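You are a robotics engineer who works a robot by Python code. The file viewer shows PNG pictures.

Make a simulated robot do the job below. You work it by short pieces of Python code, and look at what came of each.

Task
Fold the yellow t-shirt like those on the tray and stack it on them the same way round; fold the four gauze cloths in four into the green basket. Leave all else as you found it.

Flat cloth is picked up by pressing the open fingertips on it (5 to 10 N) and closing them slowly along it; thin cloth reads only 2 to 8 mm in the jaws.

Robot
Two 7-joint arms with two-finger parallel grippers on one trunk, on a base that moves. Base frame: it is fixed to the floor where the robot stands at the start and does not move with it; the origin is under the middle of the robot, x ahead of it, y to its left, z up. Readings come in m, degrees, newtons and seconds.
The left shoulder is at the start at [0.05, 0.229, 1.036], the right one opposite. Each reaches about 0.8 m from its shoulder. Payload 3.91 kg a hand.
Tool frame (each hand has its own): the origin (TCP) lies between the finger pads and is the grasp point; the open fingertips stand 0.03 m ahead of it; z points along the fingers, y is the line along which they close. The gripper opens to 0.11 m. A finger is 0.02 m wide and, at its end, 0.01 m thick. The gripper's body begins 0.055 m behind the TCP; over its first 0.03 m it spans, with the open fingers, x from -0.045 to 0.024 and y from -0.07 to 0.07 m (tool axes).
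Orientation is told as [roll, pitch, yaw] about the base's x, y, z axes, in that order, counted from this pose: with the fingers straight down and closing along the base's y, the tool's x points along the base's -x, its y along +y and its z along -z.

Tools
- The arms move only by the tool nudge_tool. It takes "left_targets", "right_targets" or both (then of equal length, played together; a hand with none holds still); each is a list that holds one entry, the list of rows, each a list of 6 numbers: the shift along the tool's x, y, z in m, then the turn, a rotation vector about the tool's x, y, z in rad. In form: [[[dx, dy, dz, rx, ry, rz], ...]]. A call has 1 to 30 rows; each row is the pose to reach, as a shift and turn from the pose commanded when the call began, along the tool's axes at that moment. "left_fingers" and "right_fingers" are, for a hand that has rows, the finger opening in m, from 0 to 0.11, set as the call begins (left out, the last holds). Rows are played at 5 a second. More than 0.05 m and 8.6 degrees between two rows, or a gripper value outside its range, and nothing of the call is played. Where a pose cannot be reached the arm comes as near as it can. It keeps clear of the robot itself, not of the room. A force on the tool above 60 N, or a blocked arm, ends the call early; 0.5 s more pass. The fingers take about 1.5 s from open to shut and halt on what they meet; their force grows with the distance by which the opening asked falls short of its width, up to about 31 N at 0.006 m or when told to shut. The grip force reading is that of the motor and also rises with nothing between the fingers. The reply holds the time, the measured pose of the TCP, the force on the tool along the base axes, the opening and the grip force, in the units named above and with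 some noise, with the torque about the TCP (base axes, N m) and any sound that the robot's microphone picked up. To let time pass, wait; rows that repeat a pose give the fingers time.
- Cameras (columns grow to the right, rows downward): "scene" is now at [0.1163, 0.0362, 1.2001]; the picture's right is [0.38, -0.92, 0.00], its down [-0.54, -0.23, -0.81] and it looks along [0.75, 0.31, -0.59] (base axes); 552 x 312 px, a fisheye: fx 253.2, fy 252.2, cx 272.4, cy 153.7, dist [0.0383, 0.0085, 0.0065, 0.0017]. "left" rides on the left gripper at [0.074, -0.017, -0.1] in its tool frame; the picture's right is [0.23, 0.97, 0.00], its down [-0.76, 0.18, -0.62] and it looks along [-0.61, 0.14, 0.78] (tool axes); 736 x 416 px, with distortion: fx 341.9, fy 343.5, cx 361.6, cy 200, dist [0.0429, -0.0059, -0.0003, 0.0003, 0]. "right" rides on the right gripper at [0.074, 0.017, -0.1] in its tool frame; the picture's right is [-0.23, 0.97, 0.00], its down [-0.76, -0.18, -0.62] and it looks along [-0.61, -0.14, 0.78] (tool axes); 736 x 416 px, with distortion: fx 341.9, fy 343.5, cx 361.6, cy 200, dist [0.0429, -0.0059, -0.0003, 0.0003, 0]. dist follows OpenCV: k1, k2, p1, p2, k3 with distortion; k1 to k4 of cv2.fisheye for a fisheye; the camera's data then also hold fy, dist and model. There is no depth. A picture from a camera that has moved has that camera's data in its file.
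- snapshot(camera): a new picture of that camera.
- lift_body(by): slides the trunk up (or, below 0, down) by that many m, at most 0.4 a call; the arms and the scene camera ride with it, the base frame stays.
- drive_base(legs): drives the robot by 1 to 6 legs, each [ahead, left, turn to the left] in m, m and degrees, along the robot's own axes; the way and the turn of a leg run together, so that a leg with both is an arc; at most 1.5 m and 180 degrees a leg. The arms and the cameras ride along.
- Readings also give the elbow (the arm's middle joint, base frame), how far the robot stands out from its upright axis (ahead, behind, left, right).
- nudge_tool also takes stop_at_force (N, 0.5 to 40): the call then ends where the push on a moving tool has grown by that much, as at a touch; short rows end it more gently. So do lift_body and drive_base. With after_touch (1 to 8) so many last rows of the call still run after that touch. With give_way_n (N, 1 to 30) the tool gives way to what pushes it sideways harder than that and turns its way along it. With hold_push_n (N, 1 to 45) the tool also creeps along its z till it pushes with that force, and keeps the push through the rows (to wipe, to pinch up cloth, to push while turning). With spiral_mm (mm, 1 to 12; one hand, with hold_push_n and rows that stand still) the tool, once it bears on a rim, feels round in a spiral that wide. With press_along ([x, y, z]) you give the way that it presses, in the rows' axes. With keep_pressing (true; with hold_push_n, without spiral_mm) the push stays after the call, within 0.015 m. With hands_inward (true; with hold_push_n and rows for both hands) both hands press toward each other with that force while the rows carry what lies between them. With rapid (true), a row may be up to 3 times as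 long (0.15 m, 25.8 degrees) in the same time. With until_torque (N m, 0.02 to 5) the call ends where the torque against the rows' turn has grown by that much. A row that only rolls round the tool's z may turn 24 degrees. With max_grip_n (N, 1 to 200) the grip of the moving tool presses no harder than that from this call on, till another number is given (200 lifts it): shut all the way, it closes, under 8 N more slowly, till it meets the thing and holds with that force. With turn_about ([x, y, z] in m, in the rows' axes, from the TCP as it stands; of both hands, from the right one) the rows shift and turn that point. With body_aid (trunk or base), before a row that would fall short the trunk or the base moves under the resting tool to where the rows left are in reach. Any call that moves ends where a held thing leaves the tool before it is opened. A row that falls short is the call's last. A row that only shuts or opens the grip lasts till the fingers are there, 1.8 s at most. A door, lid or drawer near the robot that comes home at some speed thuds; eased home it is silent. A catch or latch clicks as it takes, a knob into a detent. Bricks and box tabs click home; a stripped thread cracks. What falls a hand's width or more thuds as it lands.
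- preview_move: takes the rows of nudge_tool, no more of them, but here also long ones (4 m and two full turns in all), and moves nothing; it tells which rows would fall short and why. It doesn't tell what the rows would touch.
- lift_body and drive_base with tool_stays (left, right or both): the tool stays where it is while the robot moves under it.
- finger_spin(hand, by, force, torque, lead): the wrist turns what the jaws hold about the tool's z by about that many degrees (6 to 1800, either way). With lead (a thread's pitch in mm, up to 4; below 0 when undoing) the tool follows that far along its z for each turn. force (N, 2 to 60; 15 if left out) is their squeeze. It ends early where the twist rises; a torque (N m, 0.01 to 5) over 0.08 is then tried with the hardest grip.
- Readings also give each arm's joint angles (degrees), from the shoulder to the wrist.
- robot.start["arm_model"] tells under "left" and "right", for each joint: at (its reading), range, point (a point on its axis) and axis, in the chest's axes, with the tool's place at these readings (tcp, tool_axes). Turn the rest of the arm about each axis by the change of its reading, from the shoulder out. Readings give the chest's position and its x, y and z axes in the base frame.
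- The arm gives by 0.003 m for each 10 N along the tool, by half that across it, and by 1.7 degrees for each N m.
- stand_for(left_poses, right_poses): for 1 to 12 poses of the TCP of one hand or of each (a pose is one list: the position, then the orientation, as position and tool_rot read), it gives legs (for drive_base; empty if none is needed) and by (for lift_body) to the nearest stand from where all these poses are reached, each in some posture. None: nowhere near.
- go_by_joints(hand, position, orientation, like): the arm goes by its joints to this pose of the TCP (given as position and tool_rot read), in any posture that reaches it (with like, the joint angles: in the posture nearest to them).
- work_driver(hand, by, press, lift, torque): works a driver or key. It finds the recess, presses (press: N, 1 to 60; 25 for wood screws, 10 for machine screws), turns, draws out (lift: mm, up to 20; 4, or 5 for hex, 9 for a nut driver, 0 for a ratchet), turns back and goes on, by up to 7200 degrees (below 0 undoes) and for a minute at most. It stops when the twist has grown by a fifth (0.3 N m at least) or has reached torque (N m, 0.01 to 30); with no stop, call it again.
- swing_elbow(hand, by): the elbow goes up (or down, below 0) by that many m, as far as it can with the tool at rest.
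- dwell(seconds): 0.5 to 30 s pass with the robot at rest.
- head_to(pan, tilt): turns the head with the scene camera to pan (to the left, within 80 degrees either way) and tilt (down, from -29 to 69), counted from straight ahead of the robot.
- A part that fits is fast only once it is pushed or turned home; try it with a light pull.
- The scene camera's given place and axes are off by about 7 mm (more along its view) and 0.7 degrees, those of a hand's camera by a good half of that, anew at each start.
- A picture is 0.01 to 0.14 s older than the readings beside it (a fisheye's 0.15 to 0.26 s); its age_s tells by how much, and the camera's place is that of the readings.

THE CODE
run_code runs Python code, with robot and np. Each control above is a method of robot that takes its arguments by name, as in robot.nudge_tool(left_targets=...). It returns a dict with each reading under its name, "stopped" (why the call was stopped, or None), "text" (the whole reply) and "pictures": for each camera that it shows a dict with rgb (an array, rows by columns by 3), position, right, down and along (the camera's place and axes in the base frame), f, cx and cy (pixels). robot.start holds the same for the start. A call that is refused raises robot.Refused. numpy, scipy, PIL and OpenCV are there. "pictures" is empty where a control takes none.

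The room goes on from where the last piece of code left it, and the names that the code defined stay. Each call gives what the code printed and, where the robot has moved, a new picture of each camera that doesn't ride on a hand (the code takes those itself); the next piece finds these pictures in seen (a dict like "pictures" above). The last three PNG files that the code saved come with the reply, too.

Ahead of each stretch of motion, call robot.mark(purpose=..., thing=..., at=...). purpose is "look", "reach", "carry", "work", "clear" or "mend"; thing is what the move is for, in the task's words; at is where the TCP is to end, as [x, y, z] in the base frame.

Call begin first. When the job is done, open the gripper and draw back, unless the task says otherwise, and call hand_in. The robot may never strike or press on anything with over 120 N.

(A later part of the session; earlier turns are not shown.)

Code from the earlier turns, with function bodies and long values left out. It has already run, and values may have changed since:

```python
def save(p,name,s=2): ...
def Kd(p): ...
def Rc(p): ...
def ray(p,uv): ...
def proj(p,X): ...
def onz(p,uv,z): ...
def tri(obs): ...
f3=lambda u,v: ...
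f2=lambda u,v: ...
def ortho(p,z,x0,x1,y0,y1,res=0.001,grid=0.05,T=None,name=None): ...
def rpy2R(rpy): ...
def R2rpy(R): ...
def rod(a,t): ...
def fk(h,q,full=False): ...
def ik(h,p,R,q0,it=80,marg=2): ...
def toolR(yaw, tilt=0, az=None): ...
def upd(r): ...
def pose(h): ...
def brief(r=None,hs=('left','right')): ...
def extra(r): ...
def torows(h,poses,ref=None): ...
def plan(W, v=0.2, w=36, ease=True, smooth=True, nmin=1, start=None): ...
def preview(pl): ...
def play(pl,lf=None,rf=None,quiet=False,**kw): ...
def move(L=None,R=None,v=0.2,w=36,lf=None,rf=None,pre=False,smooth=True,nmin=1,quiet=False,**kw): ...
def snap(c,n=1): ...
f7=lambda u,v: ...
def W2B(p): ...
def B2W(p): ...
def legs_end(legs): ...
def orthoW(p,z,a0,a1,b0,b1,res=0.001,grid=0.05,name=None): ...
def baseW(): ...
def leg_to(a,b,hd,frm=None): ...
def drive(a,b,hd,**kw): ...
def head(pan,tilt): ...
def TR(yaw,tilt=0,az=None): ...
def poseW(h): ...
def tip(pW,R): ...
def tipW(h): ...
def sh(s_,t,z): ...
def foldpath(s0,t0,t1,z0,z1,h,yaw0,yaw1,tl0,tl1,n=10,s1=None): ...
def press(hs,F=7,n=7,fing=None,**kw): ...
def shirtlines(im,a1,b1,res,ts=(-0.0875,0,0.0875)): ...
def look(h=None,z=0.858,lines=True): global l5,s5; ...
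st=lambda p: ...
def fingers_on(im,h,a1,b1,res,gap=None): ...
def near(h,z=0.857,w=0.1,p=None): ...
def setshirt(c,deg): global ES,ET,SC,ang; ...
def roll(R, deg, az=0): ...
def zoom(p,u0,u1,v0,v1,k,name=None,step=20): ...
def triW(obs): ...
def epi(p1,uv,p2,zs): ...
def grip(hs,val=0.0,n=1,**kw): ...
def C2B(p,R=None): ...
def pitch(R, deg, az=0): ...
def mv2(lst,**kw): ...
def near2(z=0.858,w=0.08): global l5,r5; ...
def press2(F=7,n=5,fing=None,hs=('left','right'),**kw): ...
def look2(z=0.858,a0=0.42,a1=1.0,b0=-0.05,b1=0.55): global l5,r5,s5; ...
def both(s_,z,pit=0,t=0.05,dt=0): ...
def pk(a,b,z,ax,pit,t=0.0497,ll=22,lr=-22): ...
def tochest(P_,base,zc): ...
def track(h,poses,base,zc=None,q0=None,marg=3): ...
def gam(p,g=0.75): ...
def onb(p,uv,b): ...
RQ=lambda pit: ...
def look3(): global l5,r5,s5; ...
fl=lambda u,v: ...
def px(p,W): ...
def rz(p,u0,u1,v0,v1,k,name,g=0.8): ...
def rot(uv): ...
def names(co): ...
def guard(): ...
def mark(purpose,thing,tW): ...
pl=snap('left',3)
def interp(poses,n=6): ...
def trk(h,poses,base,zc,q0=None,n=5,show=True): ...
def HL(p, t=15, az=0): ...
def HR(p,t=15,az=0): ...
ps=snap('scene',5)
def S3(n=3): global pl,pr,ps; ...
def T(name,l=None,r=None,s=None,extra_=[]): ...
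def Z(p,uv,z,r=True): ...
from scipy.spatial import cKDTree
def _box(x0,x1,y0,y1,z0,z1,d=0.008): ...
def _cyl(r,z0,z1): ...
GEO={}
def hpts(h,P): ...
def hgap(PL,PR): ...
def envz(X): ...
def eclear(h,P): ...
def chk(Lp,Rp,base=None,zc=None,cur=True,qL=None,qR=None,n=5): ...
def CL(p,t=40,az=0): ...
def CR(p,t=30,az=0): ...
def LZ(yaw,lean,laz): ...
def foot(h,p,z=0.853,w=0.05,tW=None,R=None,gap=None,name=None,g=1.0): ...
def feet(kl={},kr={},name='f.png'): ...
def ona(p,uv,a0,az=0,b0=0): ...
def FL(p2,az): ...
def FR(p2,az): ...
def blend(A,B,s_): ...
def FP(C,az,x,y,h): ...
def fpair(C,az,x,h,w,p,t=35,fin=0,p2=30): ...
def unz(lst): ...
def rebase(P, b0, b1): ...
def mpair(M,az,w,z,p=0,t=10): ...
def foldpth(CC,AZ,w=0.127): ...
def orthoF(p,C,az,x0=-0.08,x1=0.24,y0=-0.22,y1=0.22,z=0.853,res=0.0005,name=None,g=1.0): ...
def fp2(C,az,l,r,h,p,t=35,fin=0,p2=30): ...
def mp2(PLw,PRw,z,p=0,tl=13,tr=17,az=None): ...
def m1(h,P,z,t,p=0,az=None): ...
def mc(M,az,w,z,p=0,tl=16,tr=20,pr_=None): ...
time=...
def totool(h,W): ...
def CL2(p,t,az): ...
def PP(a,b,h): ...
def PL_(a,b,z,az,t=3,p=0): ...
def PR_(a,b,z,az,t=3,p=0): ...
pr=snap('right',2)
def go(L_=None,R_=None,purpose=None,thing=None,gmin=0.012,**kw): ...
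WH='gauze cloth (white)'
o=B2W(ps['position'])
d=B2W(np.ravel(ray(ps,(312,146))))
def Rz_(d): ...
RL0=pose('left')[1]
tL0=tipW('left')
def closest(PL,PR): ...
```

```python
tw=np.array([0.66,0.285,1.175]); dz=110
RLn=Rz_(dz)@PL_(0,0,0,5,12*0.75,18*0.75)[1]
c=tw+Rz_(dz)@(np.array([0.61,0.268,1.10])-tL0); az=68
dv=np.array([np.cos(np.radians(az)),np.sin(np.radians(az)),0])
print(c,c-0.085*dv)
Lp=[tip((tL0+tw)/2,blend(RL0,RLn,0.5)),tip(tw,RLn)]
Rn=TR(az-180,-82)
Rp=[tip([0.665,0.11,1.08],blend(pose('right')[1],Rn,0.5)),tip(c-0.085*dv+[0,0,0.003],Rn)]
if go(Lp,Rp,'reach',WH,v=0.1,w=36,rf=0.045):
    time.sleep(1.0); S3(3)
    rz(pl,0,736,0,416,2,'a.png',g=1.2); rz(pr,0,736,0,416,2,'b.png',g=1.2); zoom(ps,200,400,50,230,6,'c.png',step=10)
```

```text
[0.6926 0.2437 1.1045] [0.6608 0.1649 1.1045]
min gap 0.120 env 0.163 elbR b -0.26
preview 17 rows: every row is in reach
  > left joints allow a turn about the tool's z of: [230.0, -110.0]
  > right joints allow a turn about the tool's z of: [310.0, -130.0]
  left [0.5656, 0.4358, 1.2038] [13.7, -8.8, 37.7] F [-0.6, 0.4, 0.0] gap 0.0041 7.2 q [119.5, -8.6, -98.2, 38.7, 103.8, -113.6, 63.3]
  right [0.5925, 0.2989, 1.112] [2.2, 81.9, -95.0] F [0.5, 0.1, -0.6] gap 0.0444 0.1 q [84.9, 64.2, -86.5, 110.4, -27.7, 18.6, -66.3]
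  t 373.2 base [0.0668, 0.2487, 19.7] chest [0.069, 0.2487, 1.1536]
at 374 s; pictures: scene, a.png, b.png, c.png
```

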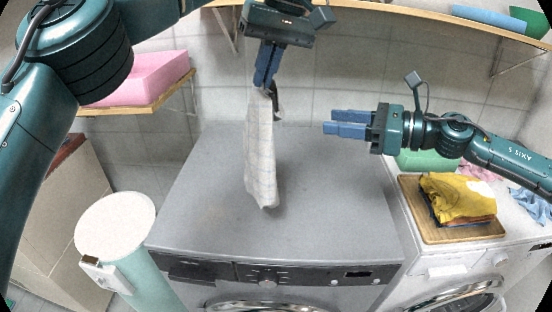

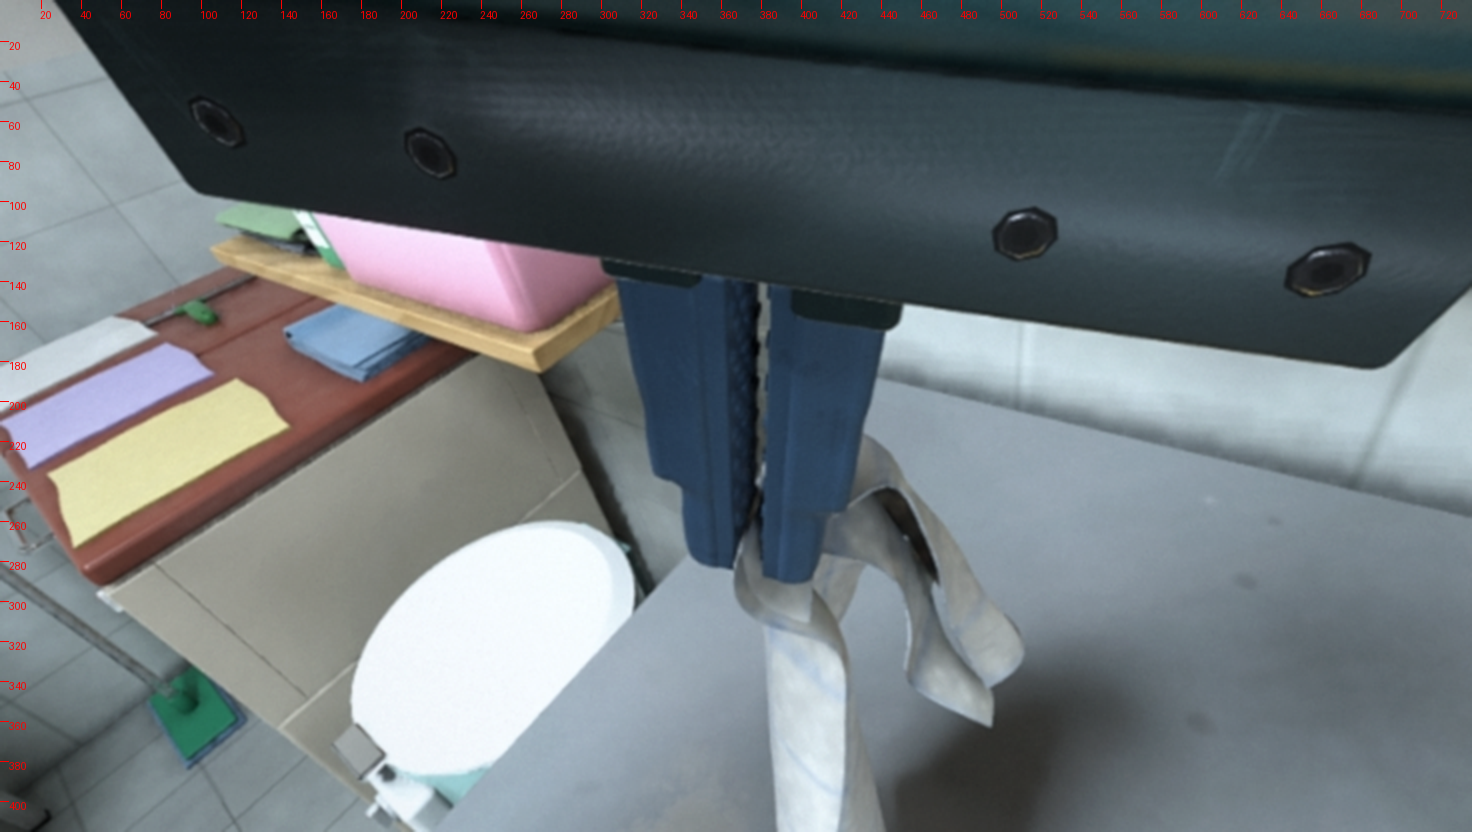

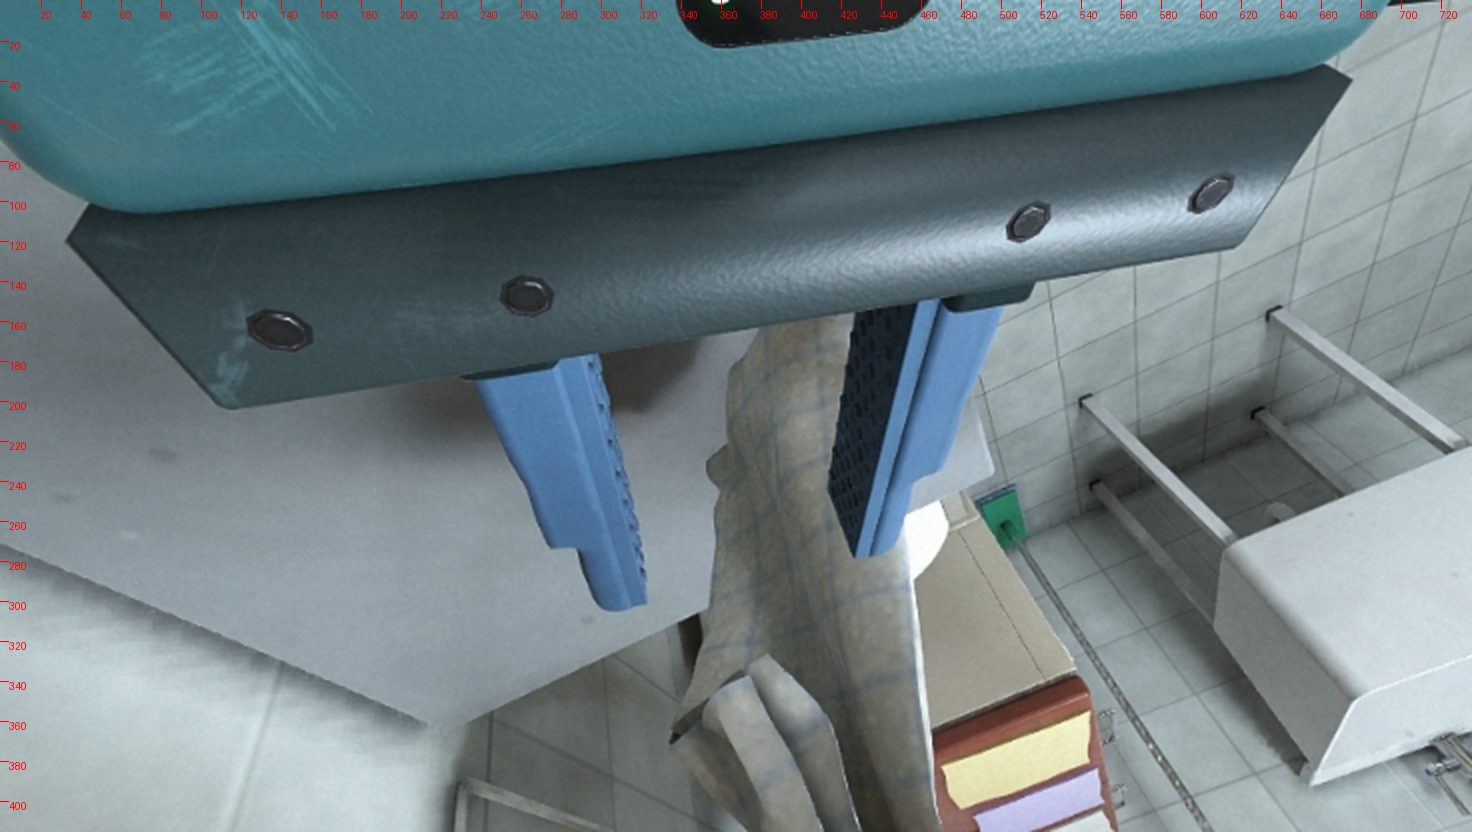

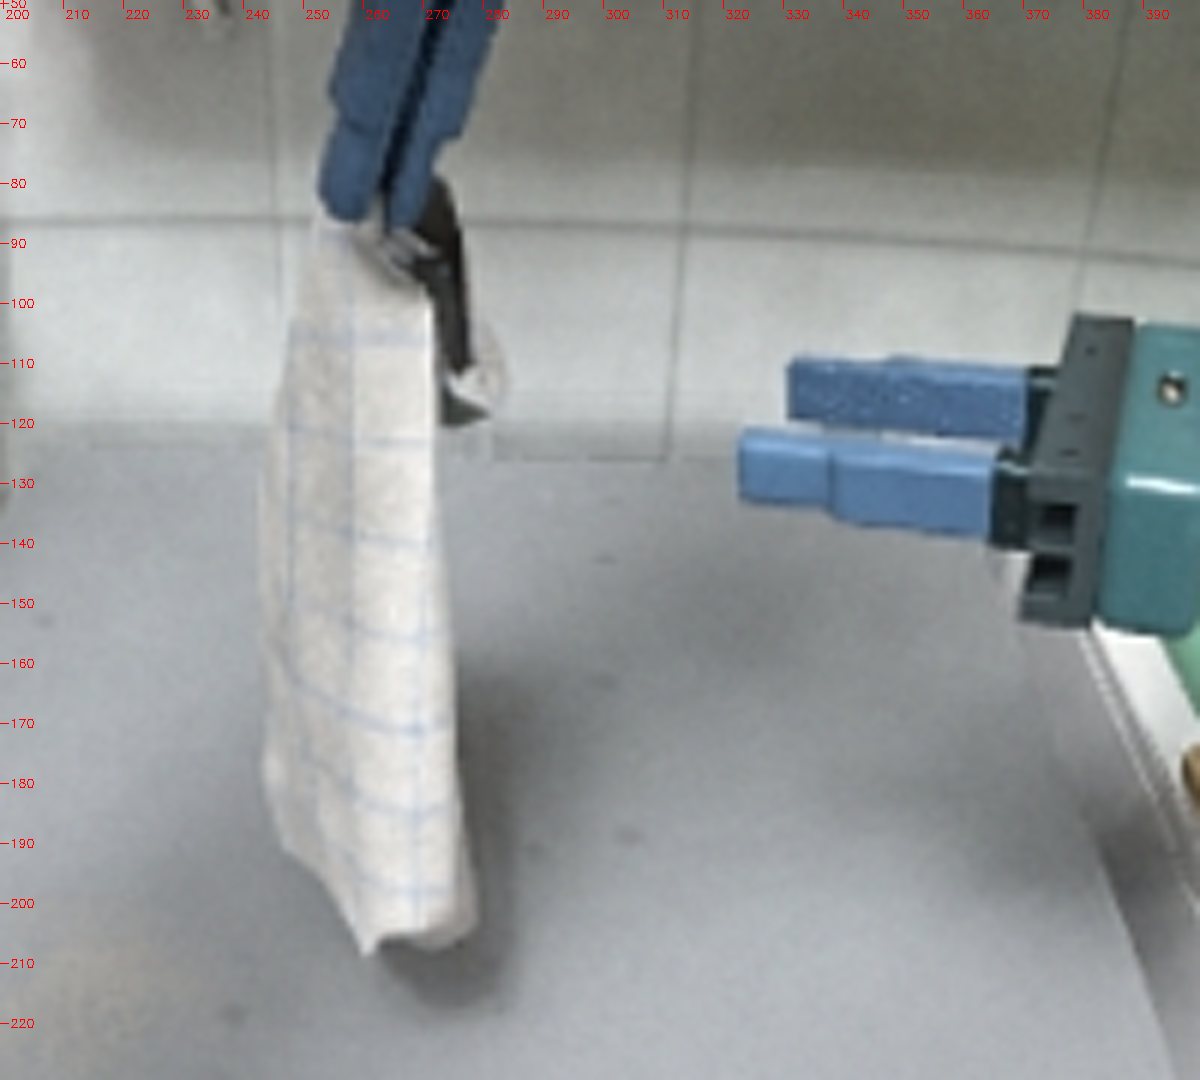

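```python
rz(pr,310,480,290,416,7,'b.png',g=0.8); rz(pl,370,540,220,390,6,'a.png',g=1.2)
A=T('tipA',l=(495,363),r=(384,327))
B=T('tipB',l=(496,343),r=(375,338))
Bb=T('bulge',l=(511,325),r=(352,352))
Ae=T('A edge',l=(453,342),r=(416,362))
for X in (A,B,Bb,Ae): print(np.round(totool('right',X),4))
T('tipA s',l=(495,363),r=(384,327),s=(281,118))
```

```text
tipA [0.6832 0.2394 1.0967] [0.0011, 0.0011]
tipB [0.692  0.2428 1.0994] [0.0017, 0.0017]
bulge [0.7061 0.2398 1.1027] [0.0002, 0.0002]
A edge [0.6737 0.2576 1.1159] [0.0005, 0.0005]
[-0.     -0.0066  0.1082]
[0.0036 0.0002 0.1142]
[0.007  0.0145 0.1162]
[ 0.0209 -0.0222  0.1186]
tipA s [0.6854 0.246  1.0953] [0.0062, 0.0029, 0.0077]
at 374 s; pictures: b.png, a.png
```

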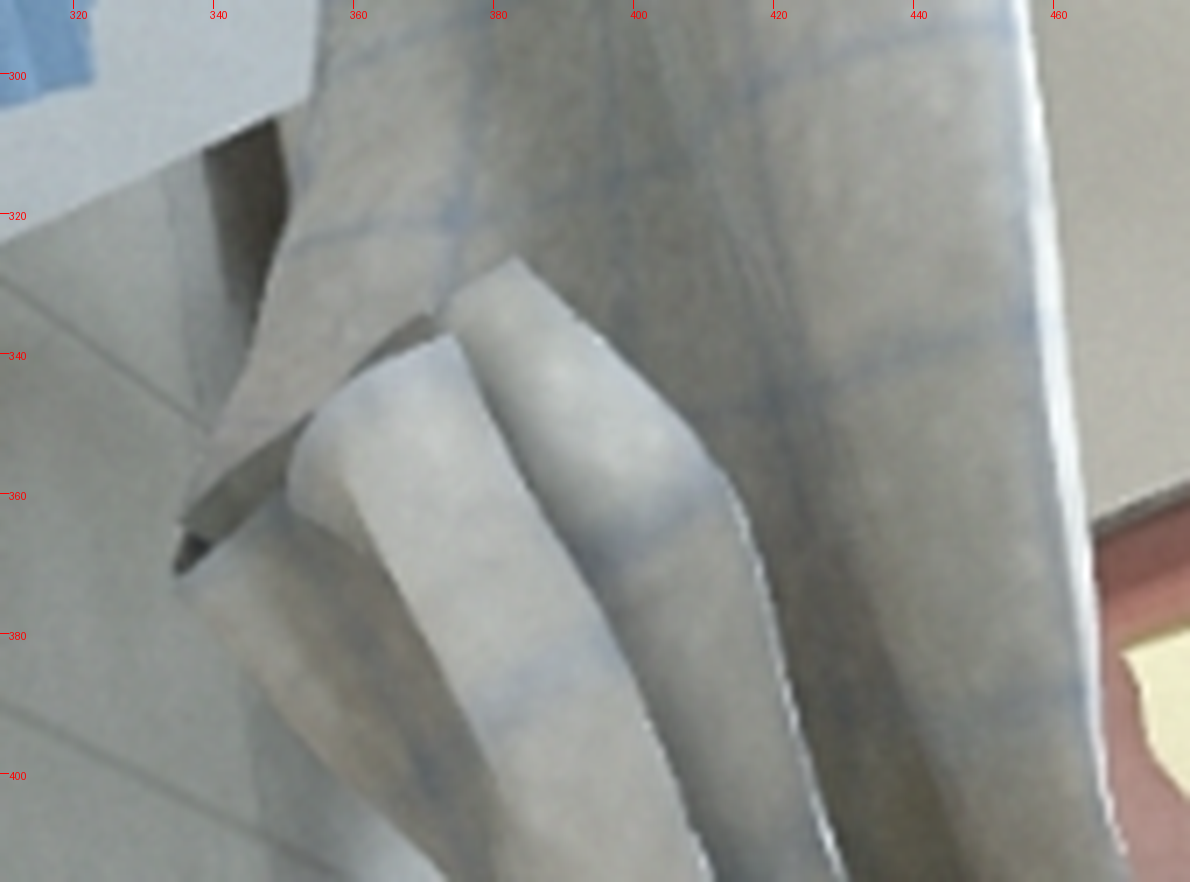

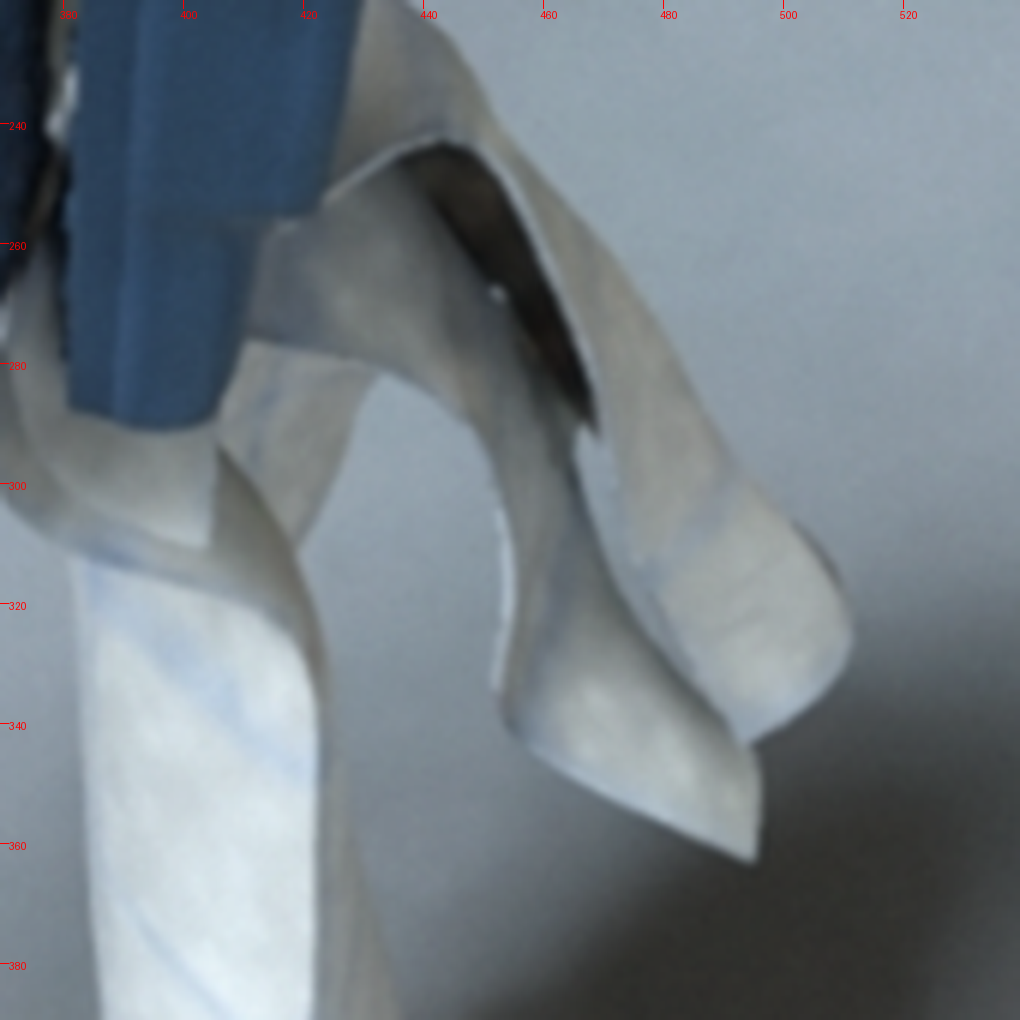

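```python
az=56; dv=np.array([np.cos(np.radians(az)),np.sin(np.radians(az)),0]); tg=np.array([0.7005,0.264,1.107]); Rn=TR(az-180,-83)
Rp=[tip(tg-0.05*dv+[0,0,0.002],Rn),tip(tg,Rn)]
if go(None,Rp,'reach',WH,v=0.08,rf=0.056):
    S3(3)
    rz(pl,300,640,180,416,4,'a.png',g=1.0); rz(pr,230,520,140,416,4,'b.png',g=0.8)
```

```text
min gap 0.027 env 0.222 elbR b -0.26
preview 8 rows: every row is in reach
  > right joints allow a turn about the tool's z of: [360.0, -170.0]
  right [0.6009, 0.4062, 1.1105] [-2.3, 82.9, -111.9] F [0.7, -0.2, -0.5] gap 0.0563 0.0 q [104.5, 43.0, -111.8, 108.6, -24.2, -13.9, -56.8]
  t 375.9 base [0.0668, 0.2487, 19.7] chest [0.0692, 0.2486, 1.1536]
at 377 s; pictures: scene, a.png, b.png
```

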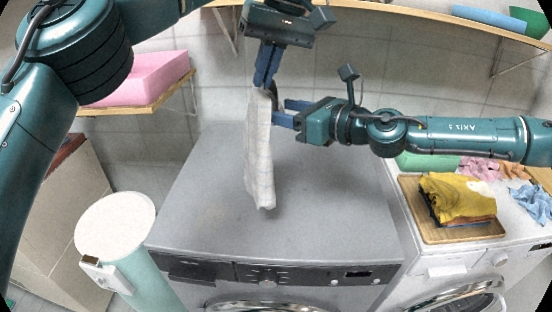

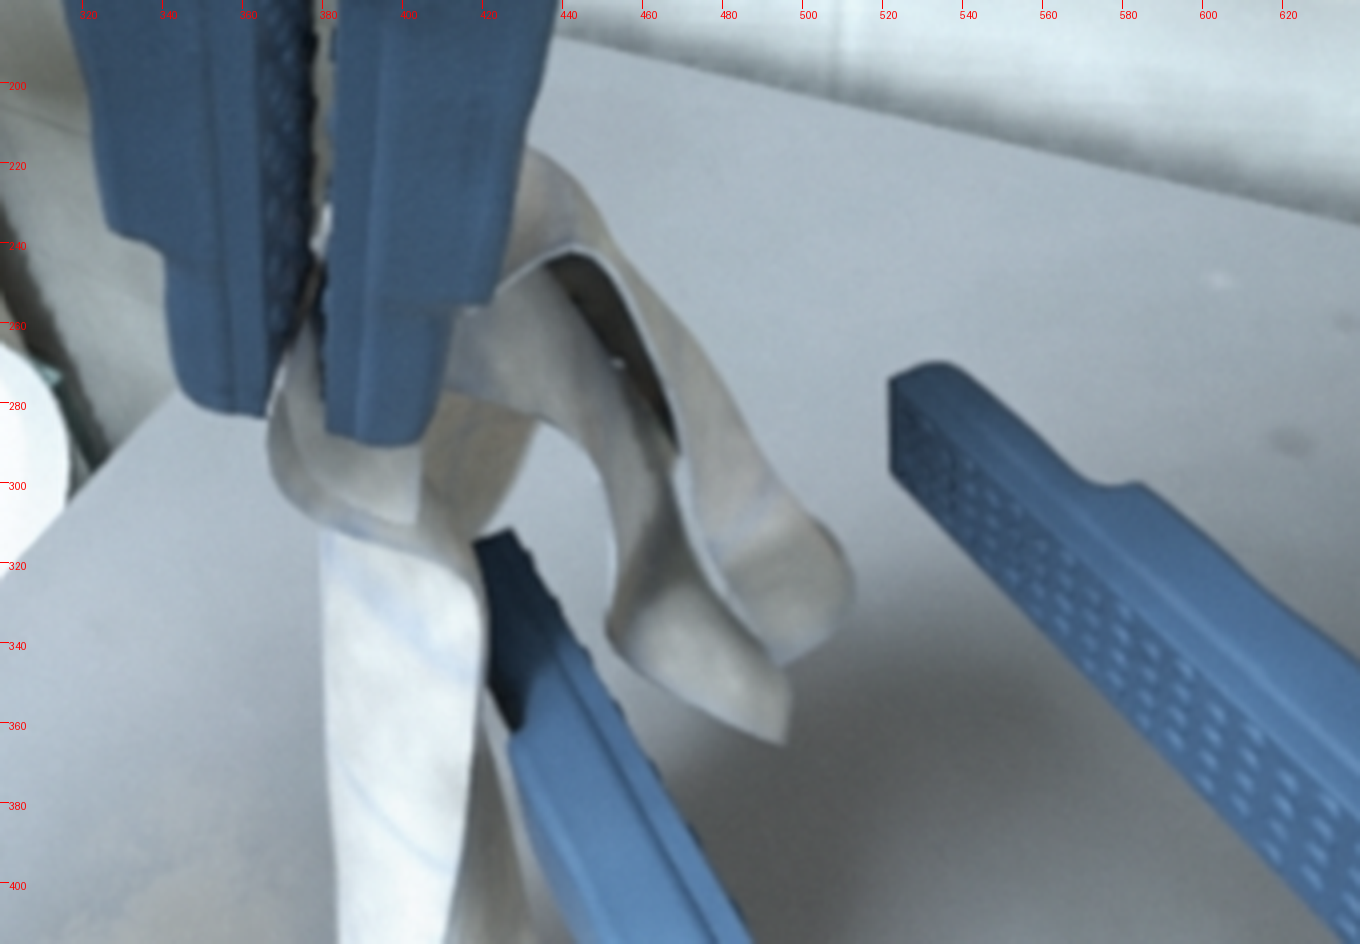

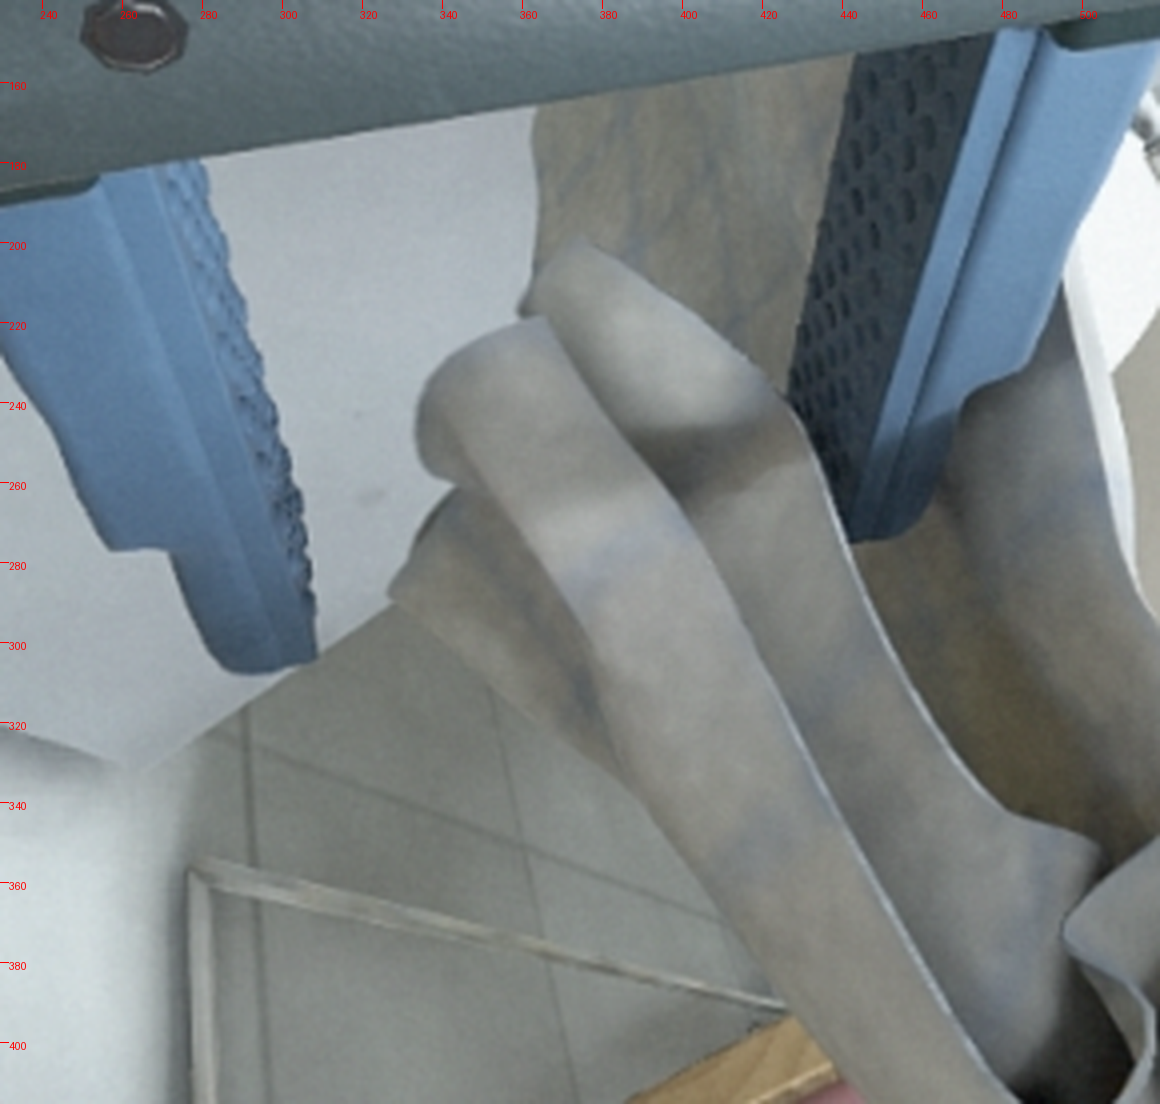

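```python
grip('right',0.0,1,max_grip_n=7.5)
time.sleep(0.5)
S3(3)
rz(pl,300,640,180,416,4,'a.png',g=1.0); rz(pr,230,520,140,416,4,'b.png',g=0.8)
```

```text
right tip [0.7015 0.2635 1.1073] F [0.8, 0.0, -0.4] gap 0.013 5.5 t 380.1
at 380 s; pictures: scene, a.png, b.png
```

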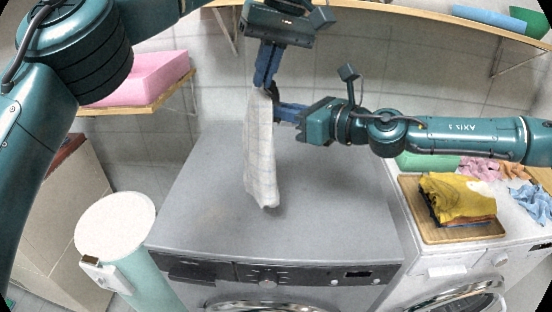

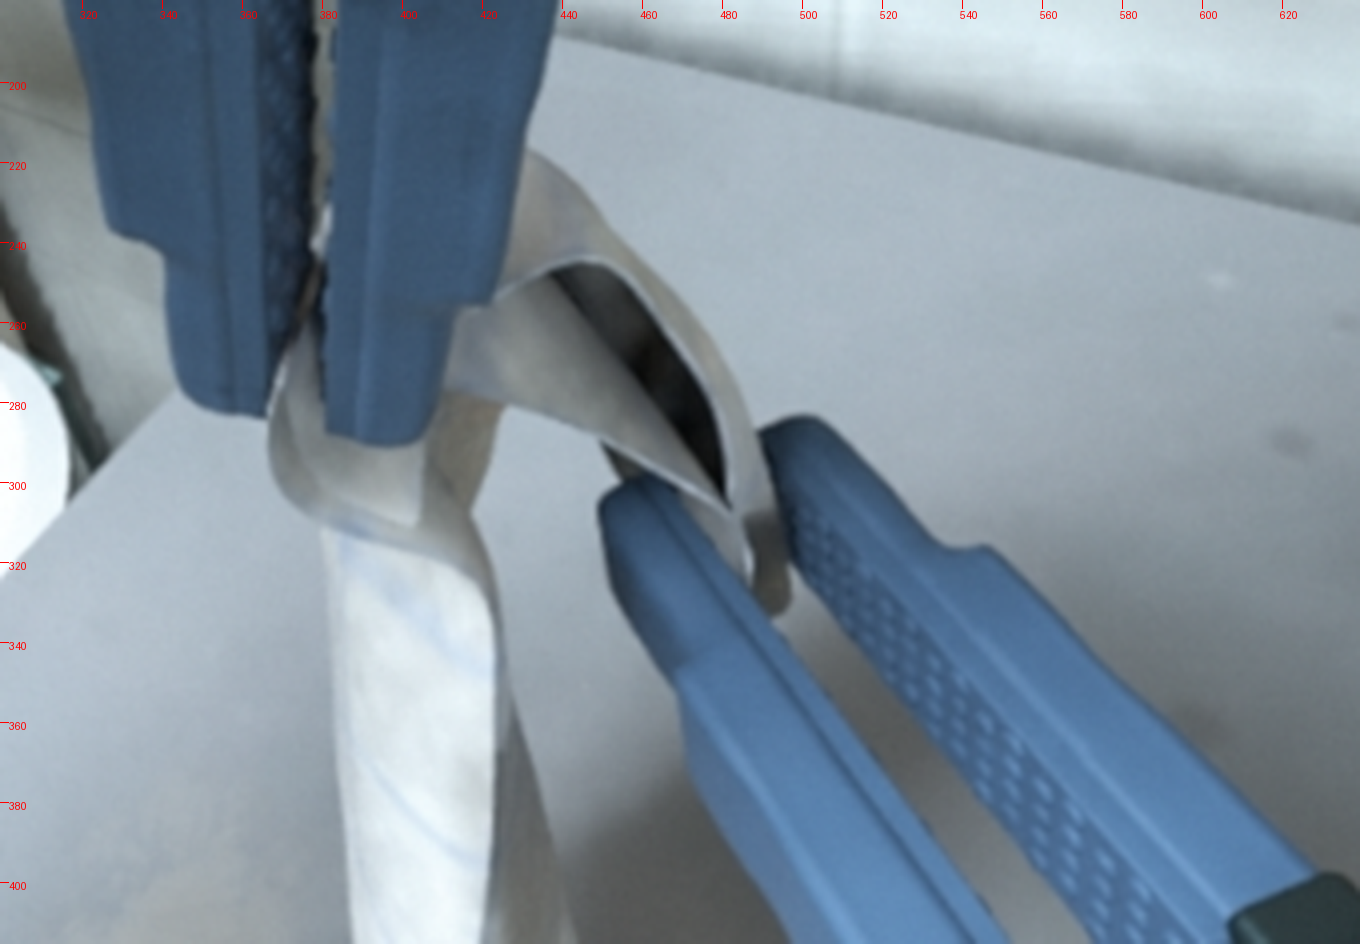

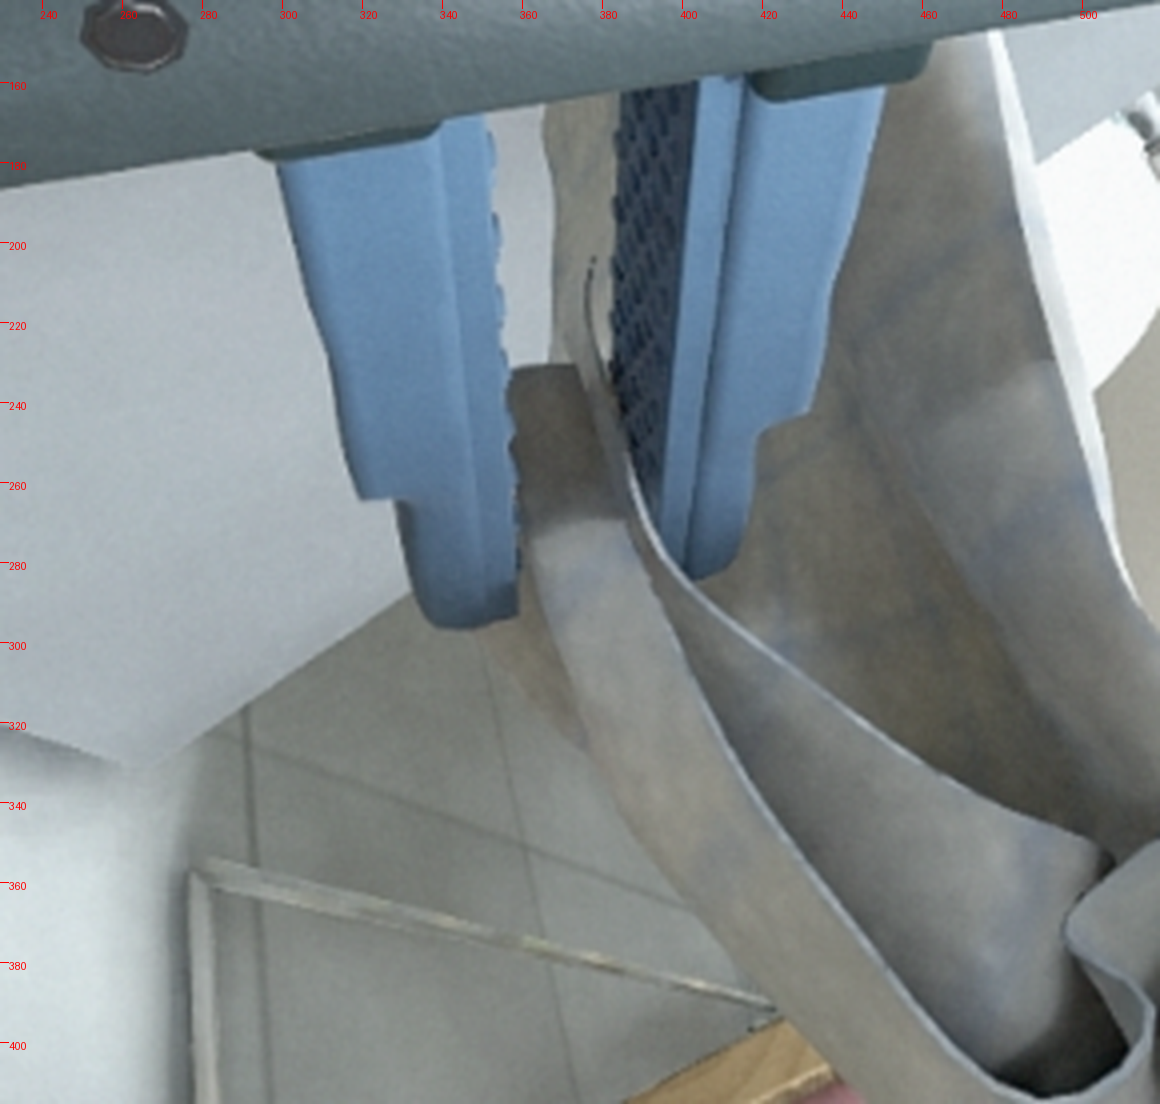

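```python
grip('right',0.0,1,max_grip_n=12)
time.sleep(0.3)
S3(3)
rz(pl,300,640,180,416,4,'a.png',g=1.0); rz(pr,230,520,140,416,4,'b.png',g=0.8)
```

```text
right tip [0.7016 0.2635 1.1073] F [0.6, 0.0, -0.3] gap 0.0125 10.1 t 380.7
at 381 s; pictures: scene, a.png, b.png
```

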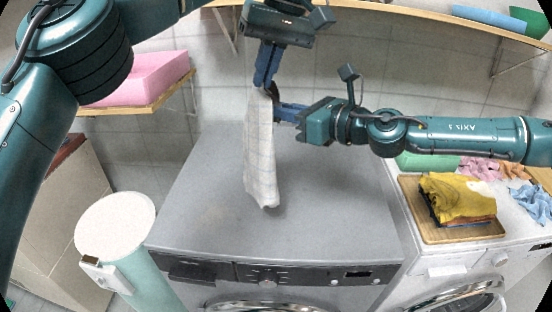

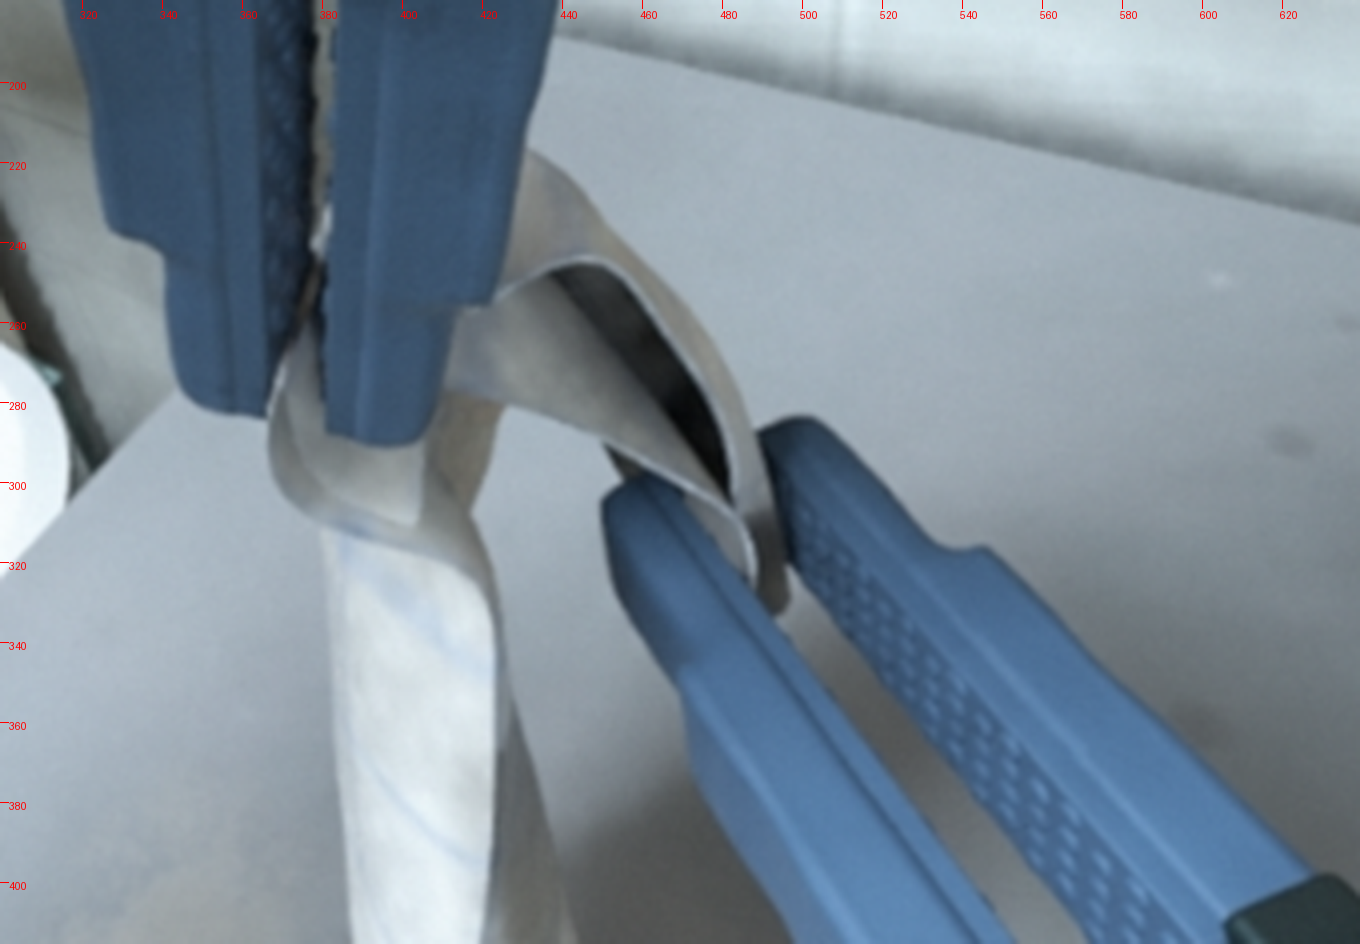

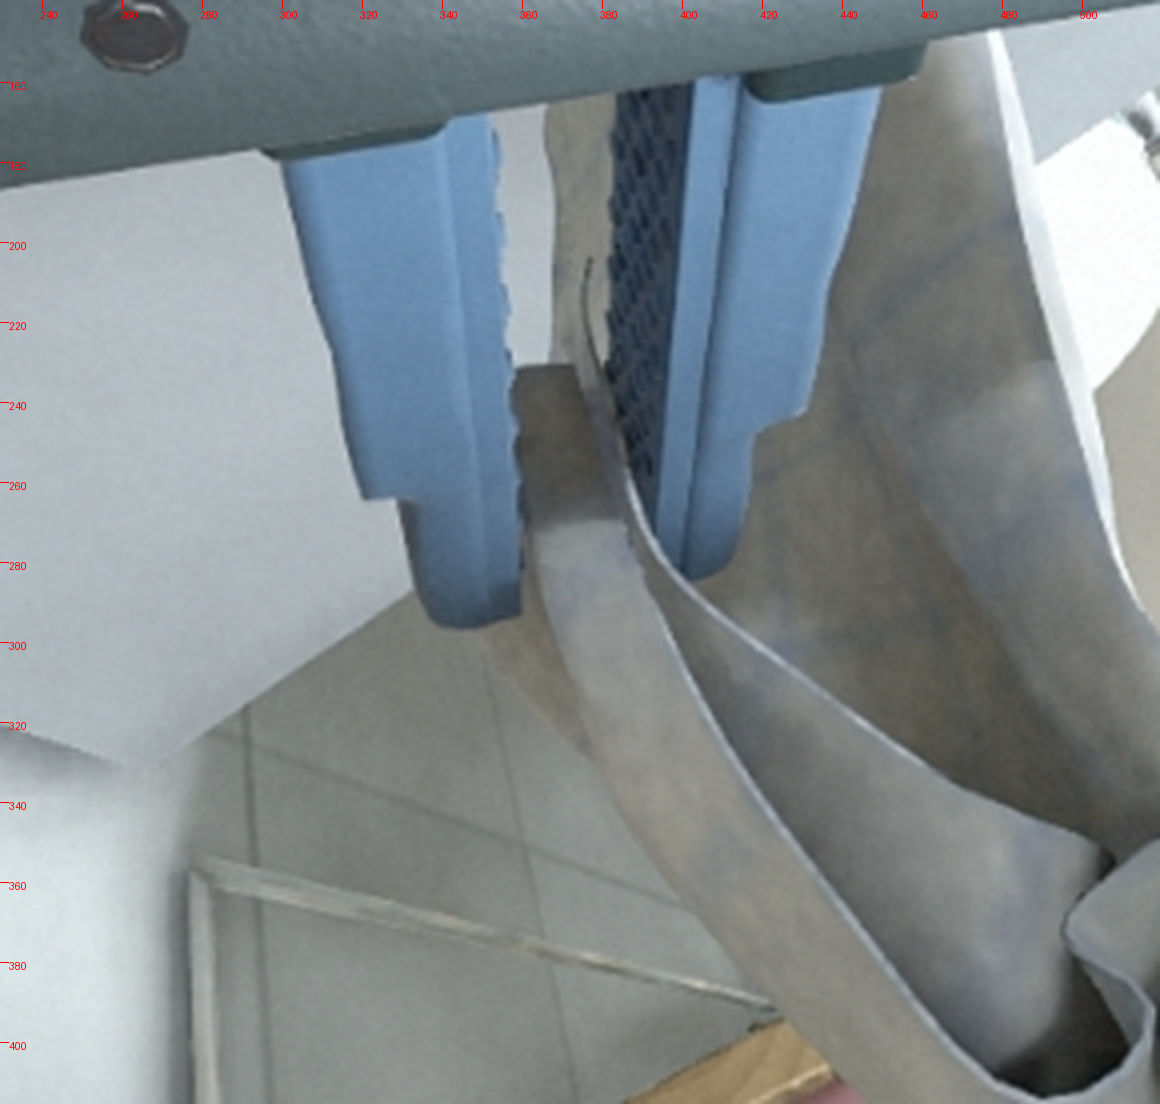

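```python
RL1=pose('left')[1]; RLf=PL_(0,0,0,5,16,5)[1]
Lp=[tip([0.66,0.285,1.178],blend(RL1,RLf,0.25)),tip([0.66,0.285,1.182],blend(RL1,RLf,0.5))]
Rp=[tip([0.695,0.238,1.118],TR(64-180,-79)),tip([0.686,0.212,1.135],TR(74-180,-70))]
if go(Lp,Rp,'work',WH,v=0.08,w=36):
    S3(3)
    rz(pl,300,640,140,416,4,'a.png',g=1.0); rz(pr,230,520,140,416,4,'b.png',g=0.8)
```

```text
min gap 0.025 env 0.222 elbR b -0.20
preview 9 rows: every row is in reach
  > left joints allow a turn about the tool's z of: [190.0, -150.0]
  > right joints allow a turn about the tool's z of: [280.0, -140.0]
  left [0.5595, 0.4414, 1.2115] [7.6, -10.3, -16.6] F [-0.4, -0.5, 0.0] gap 0.0041 6.8 q [119.0, 7.6, -89.8, 62.8, 103.3, -99.5, 20.6]
  right [0.6083, 0.3519, 1.1454] [-0.3, 69.8, -91.4] F [0.4, 0.4, -0.5] gap 0.0125 10.7 q [109.7, 49.4, -106.5, 97.2, -26.4, 28.7, -55.9]
  t 382.9 base [0.0668, 0.2487, 19.7] chest [0.0689, 0.2487, 1.1543]
at 384 s; pictures: scene, a.png, b.png
```

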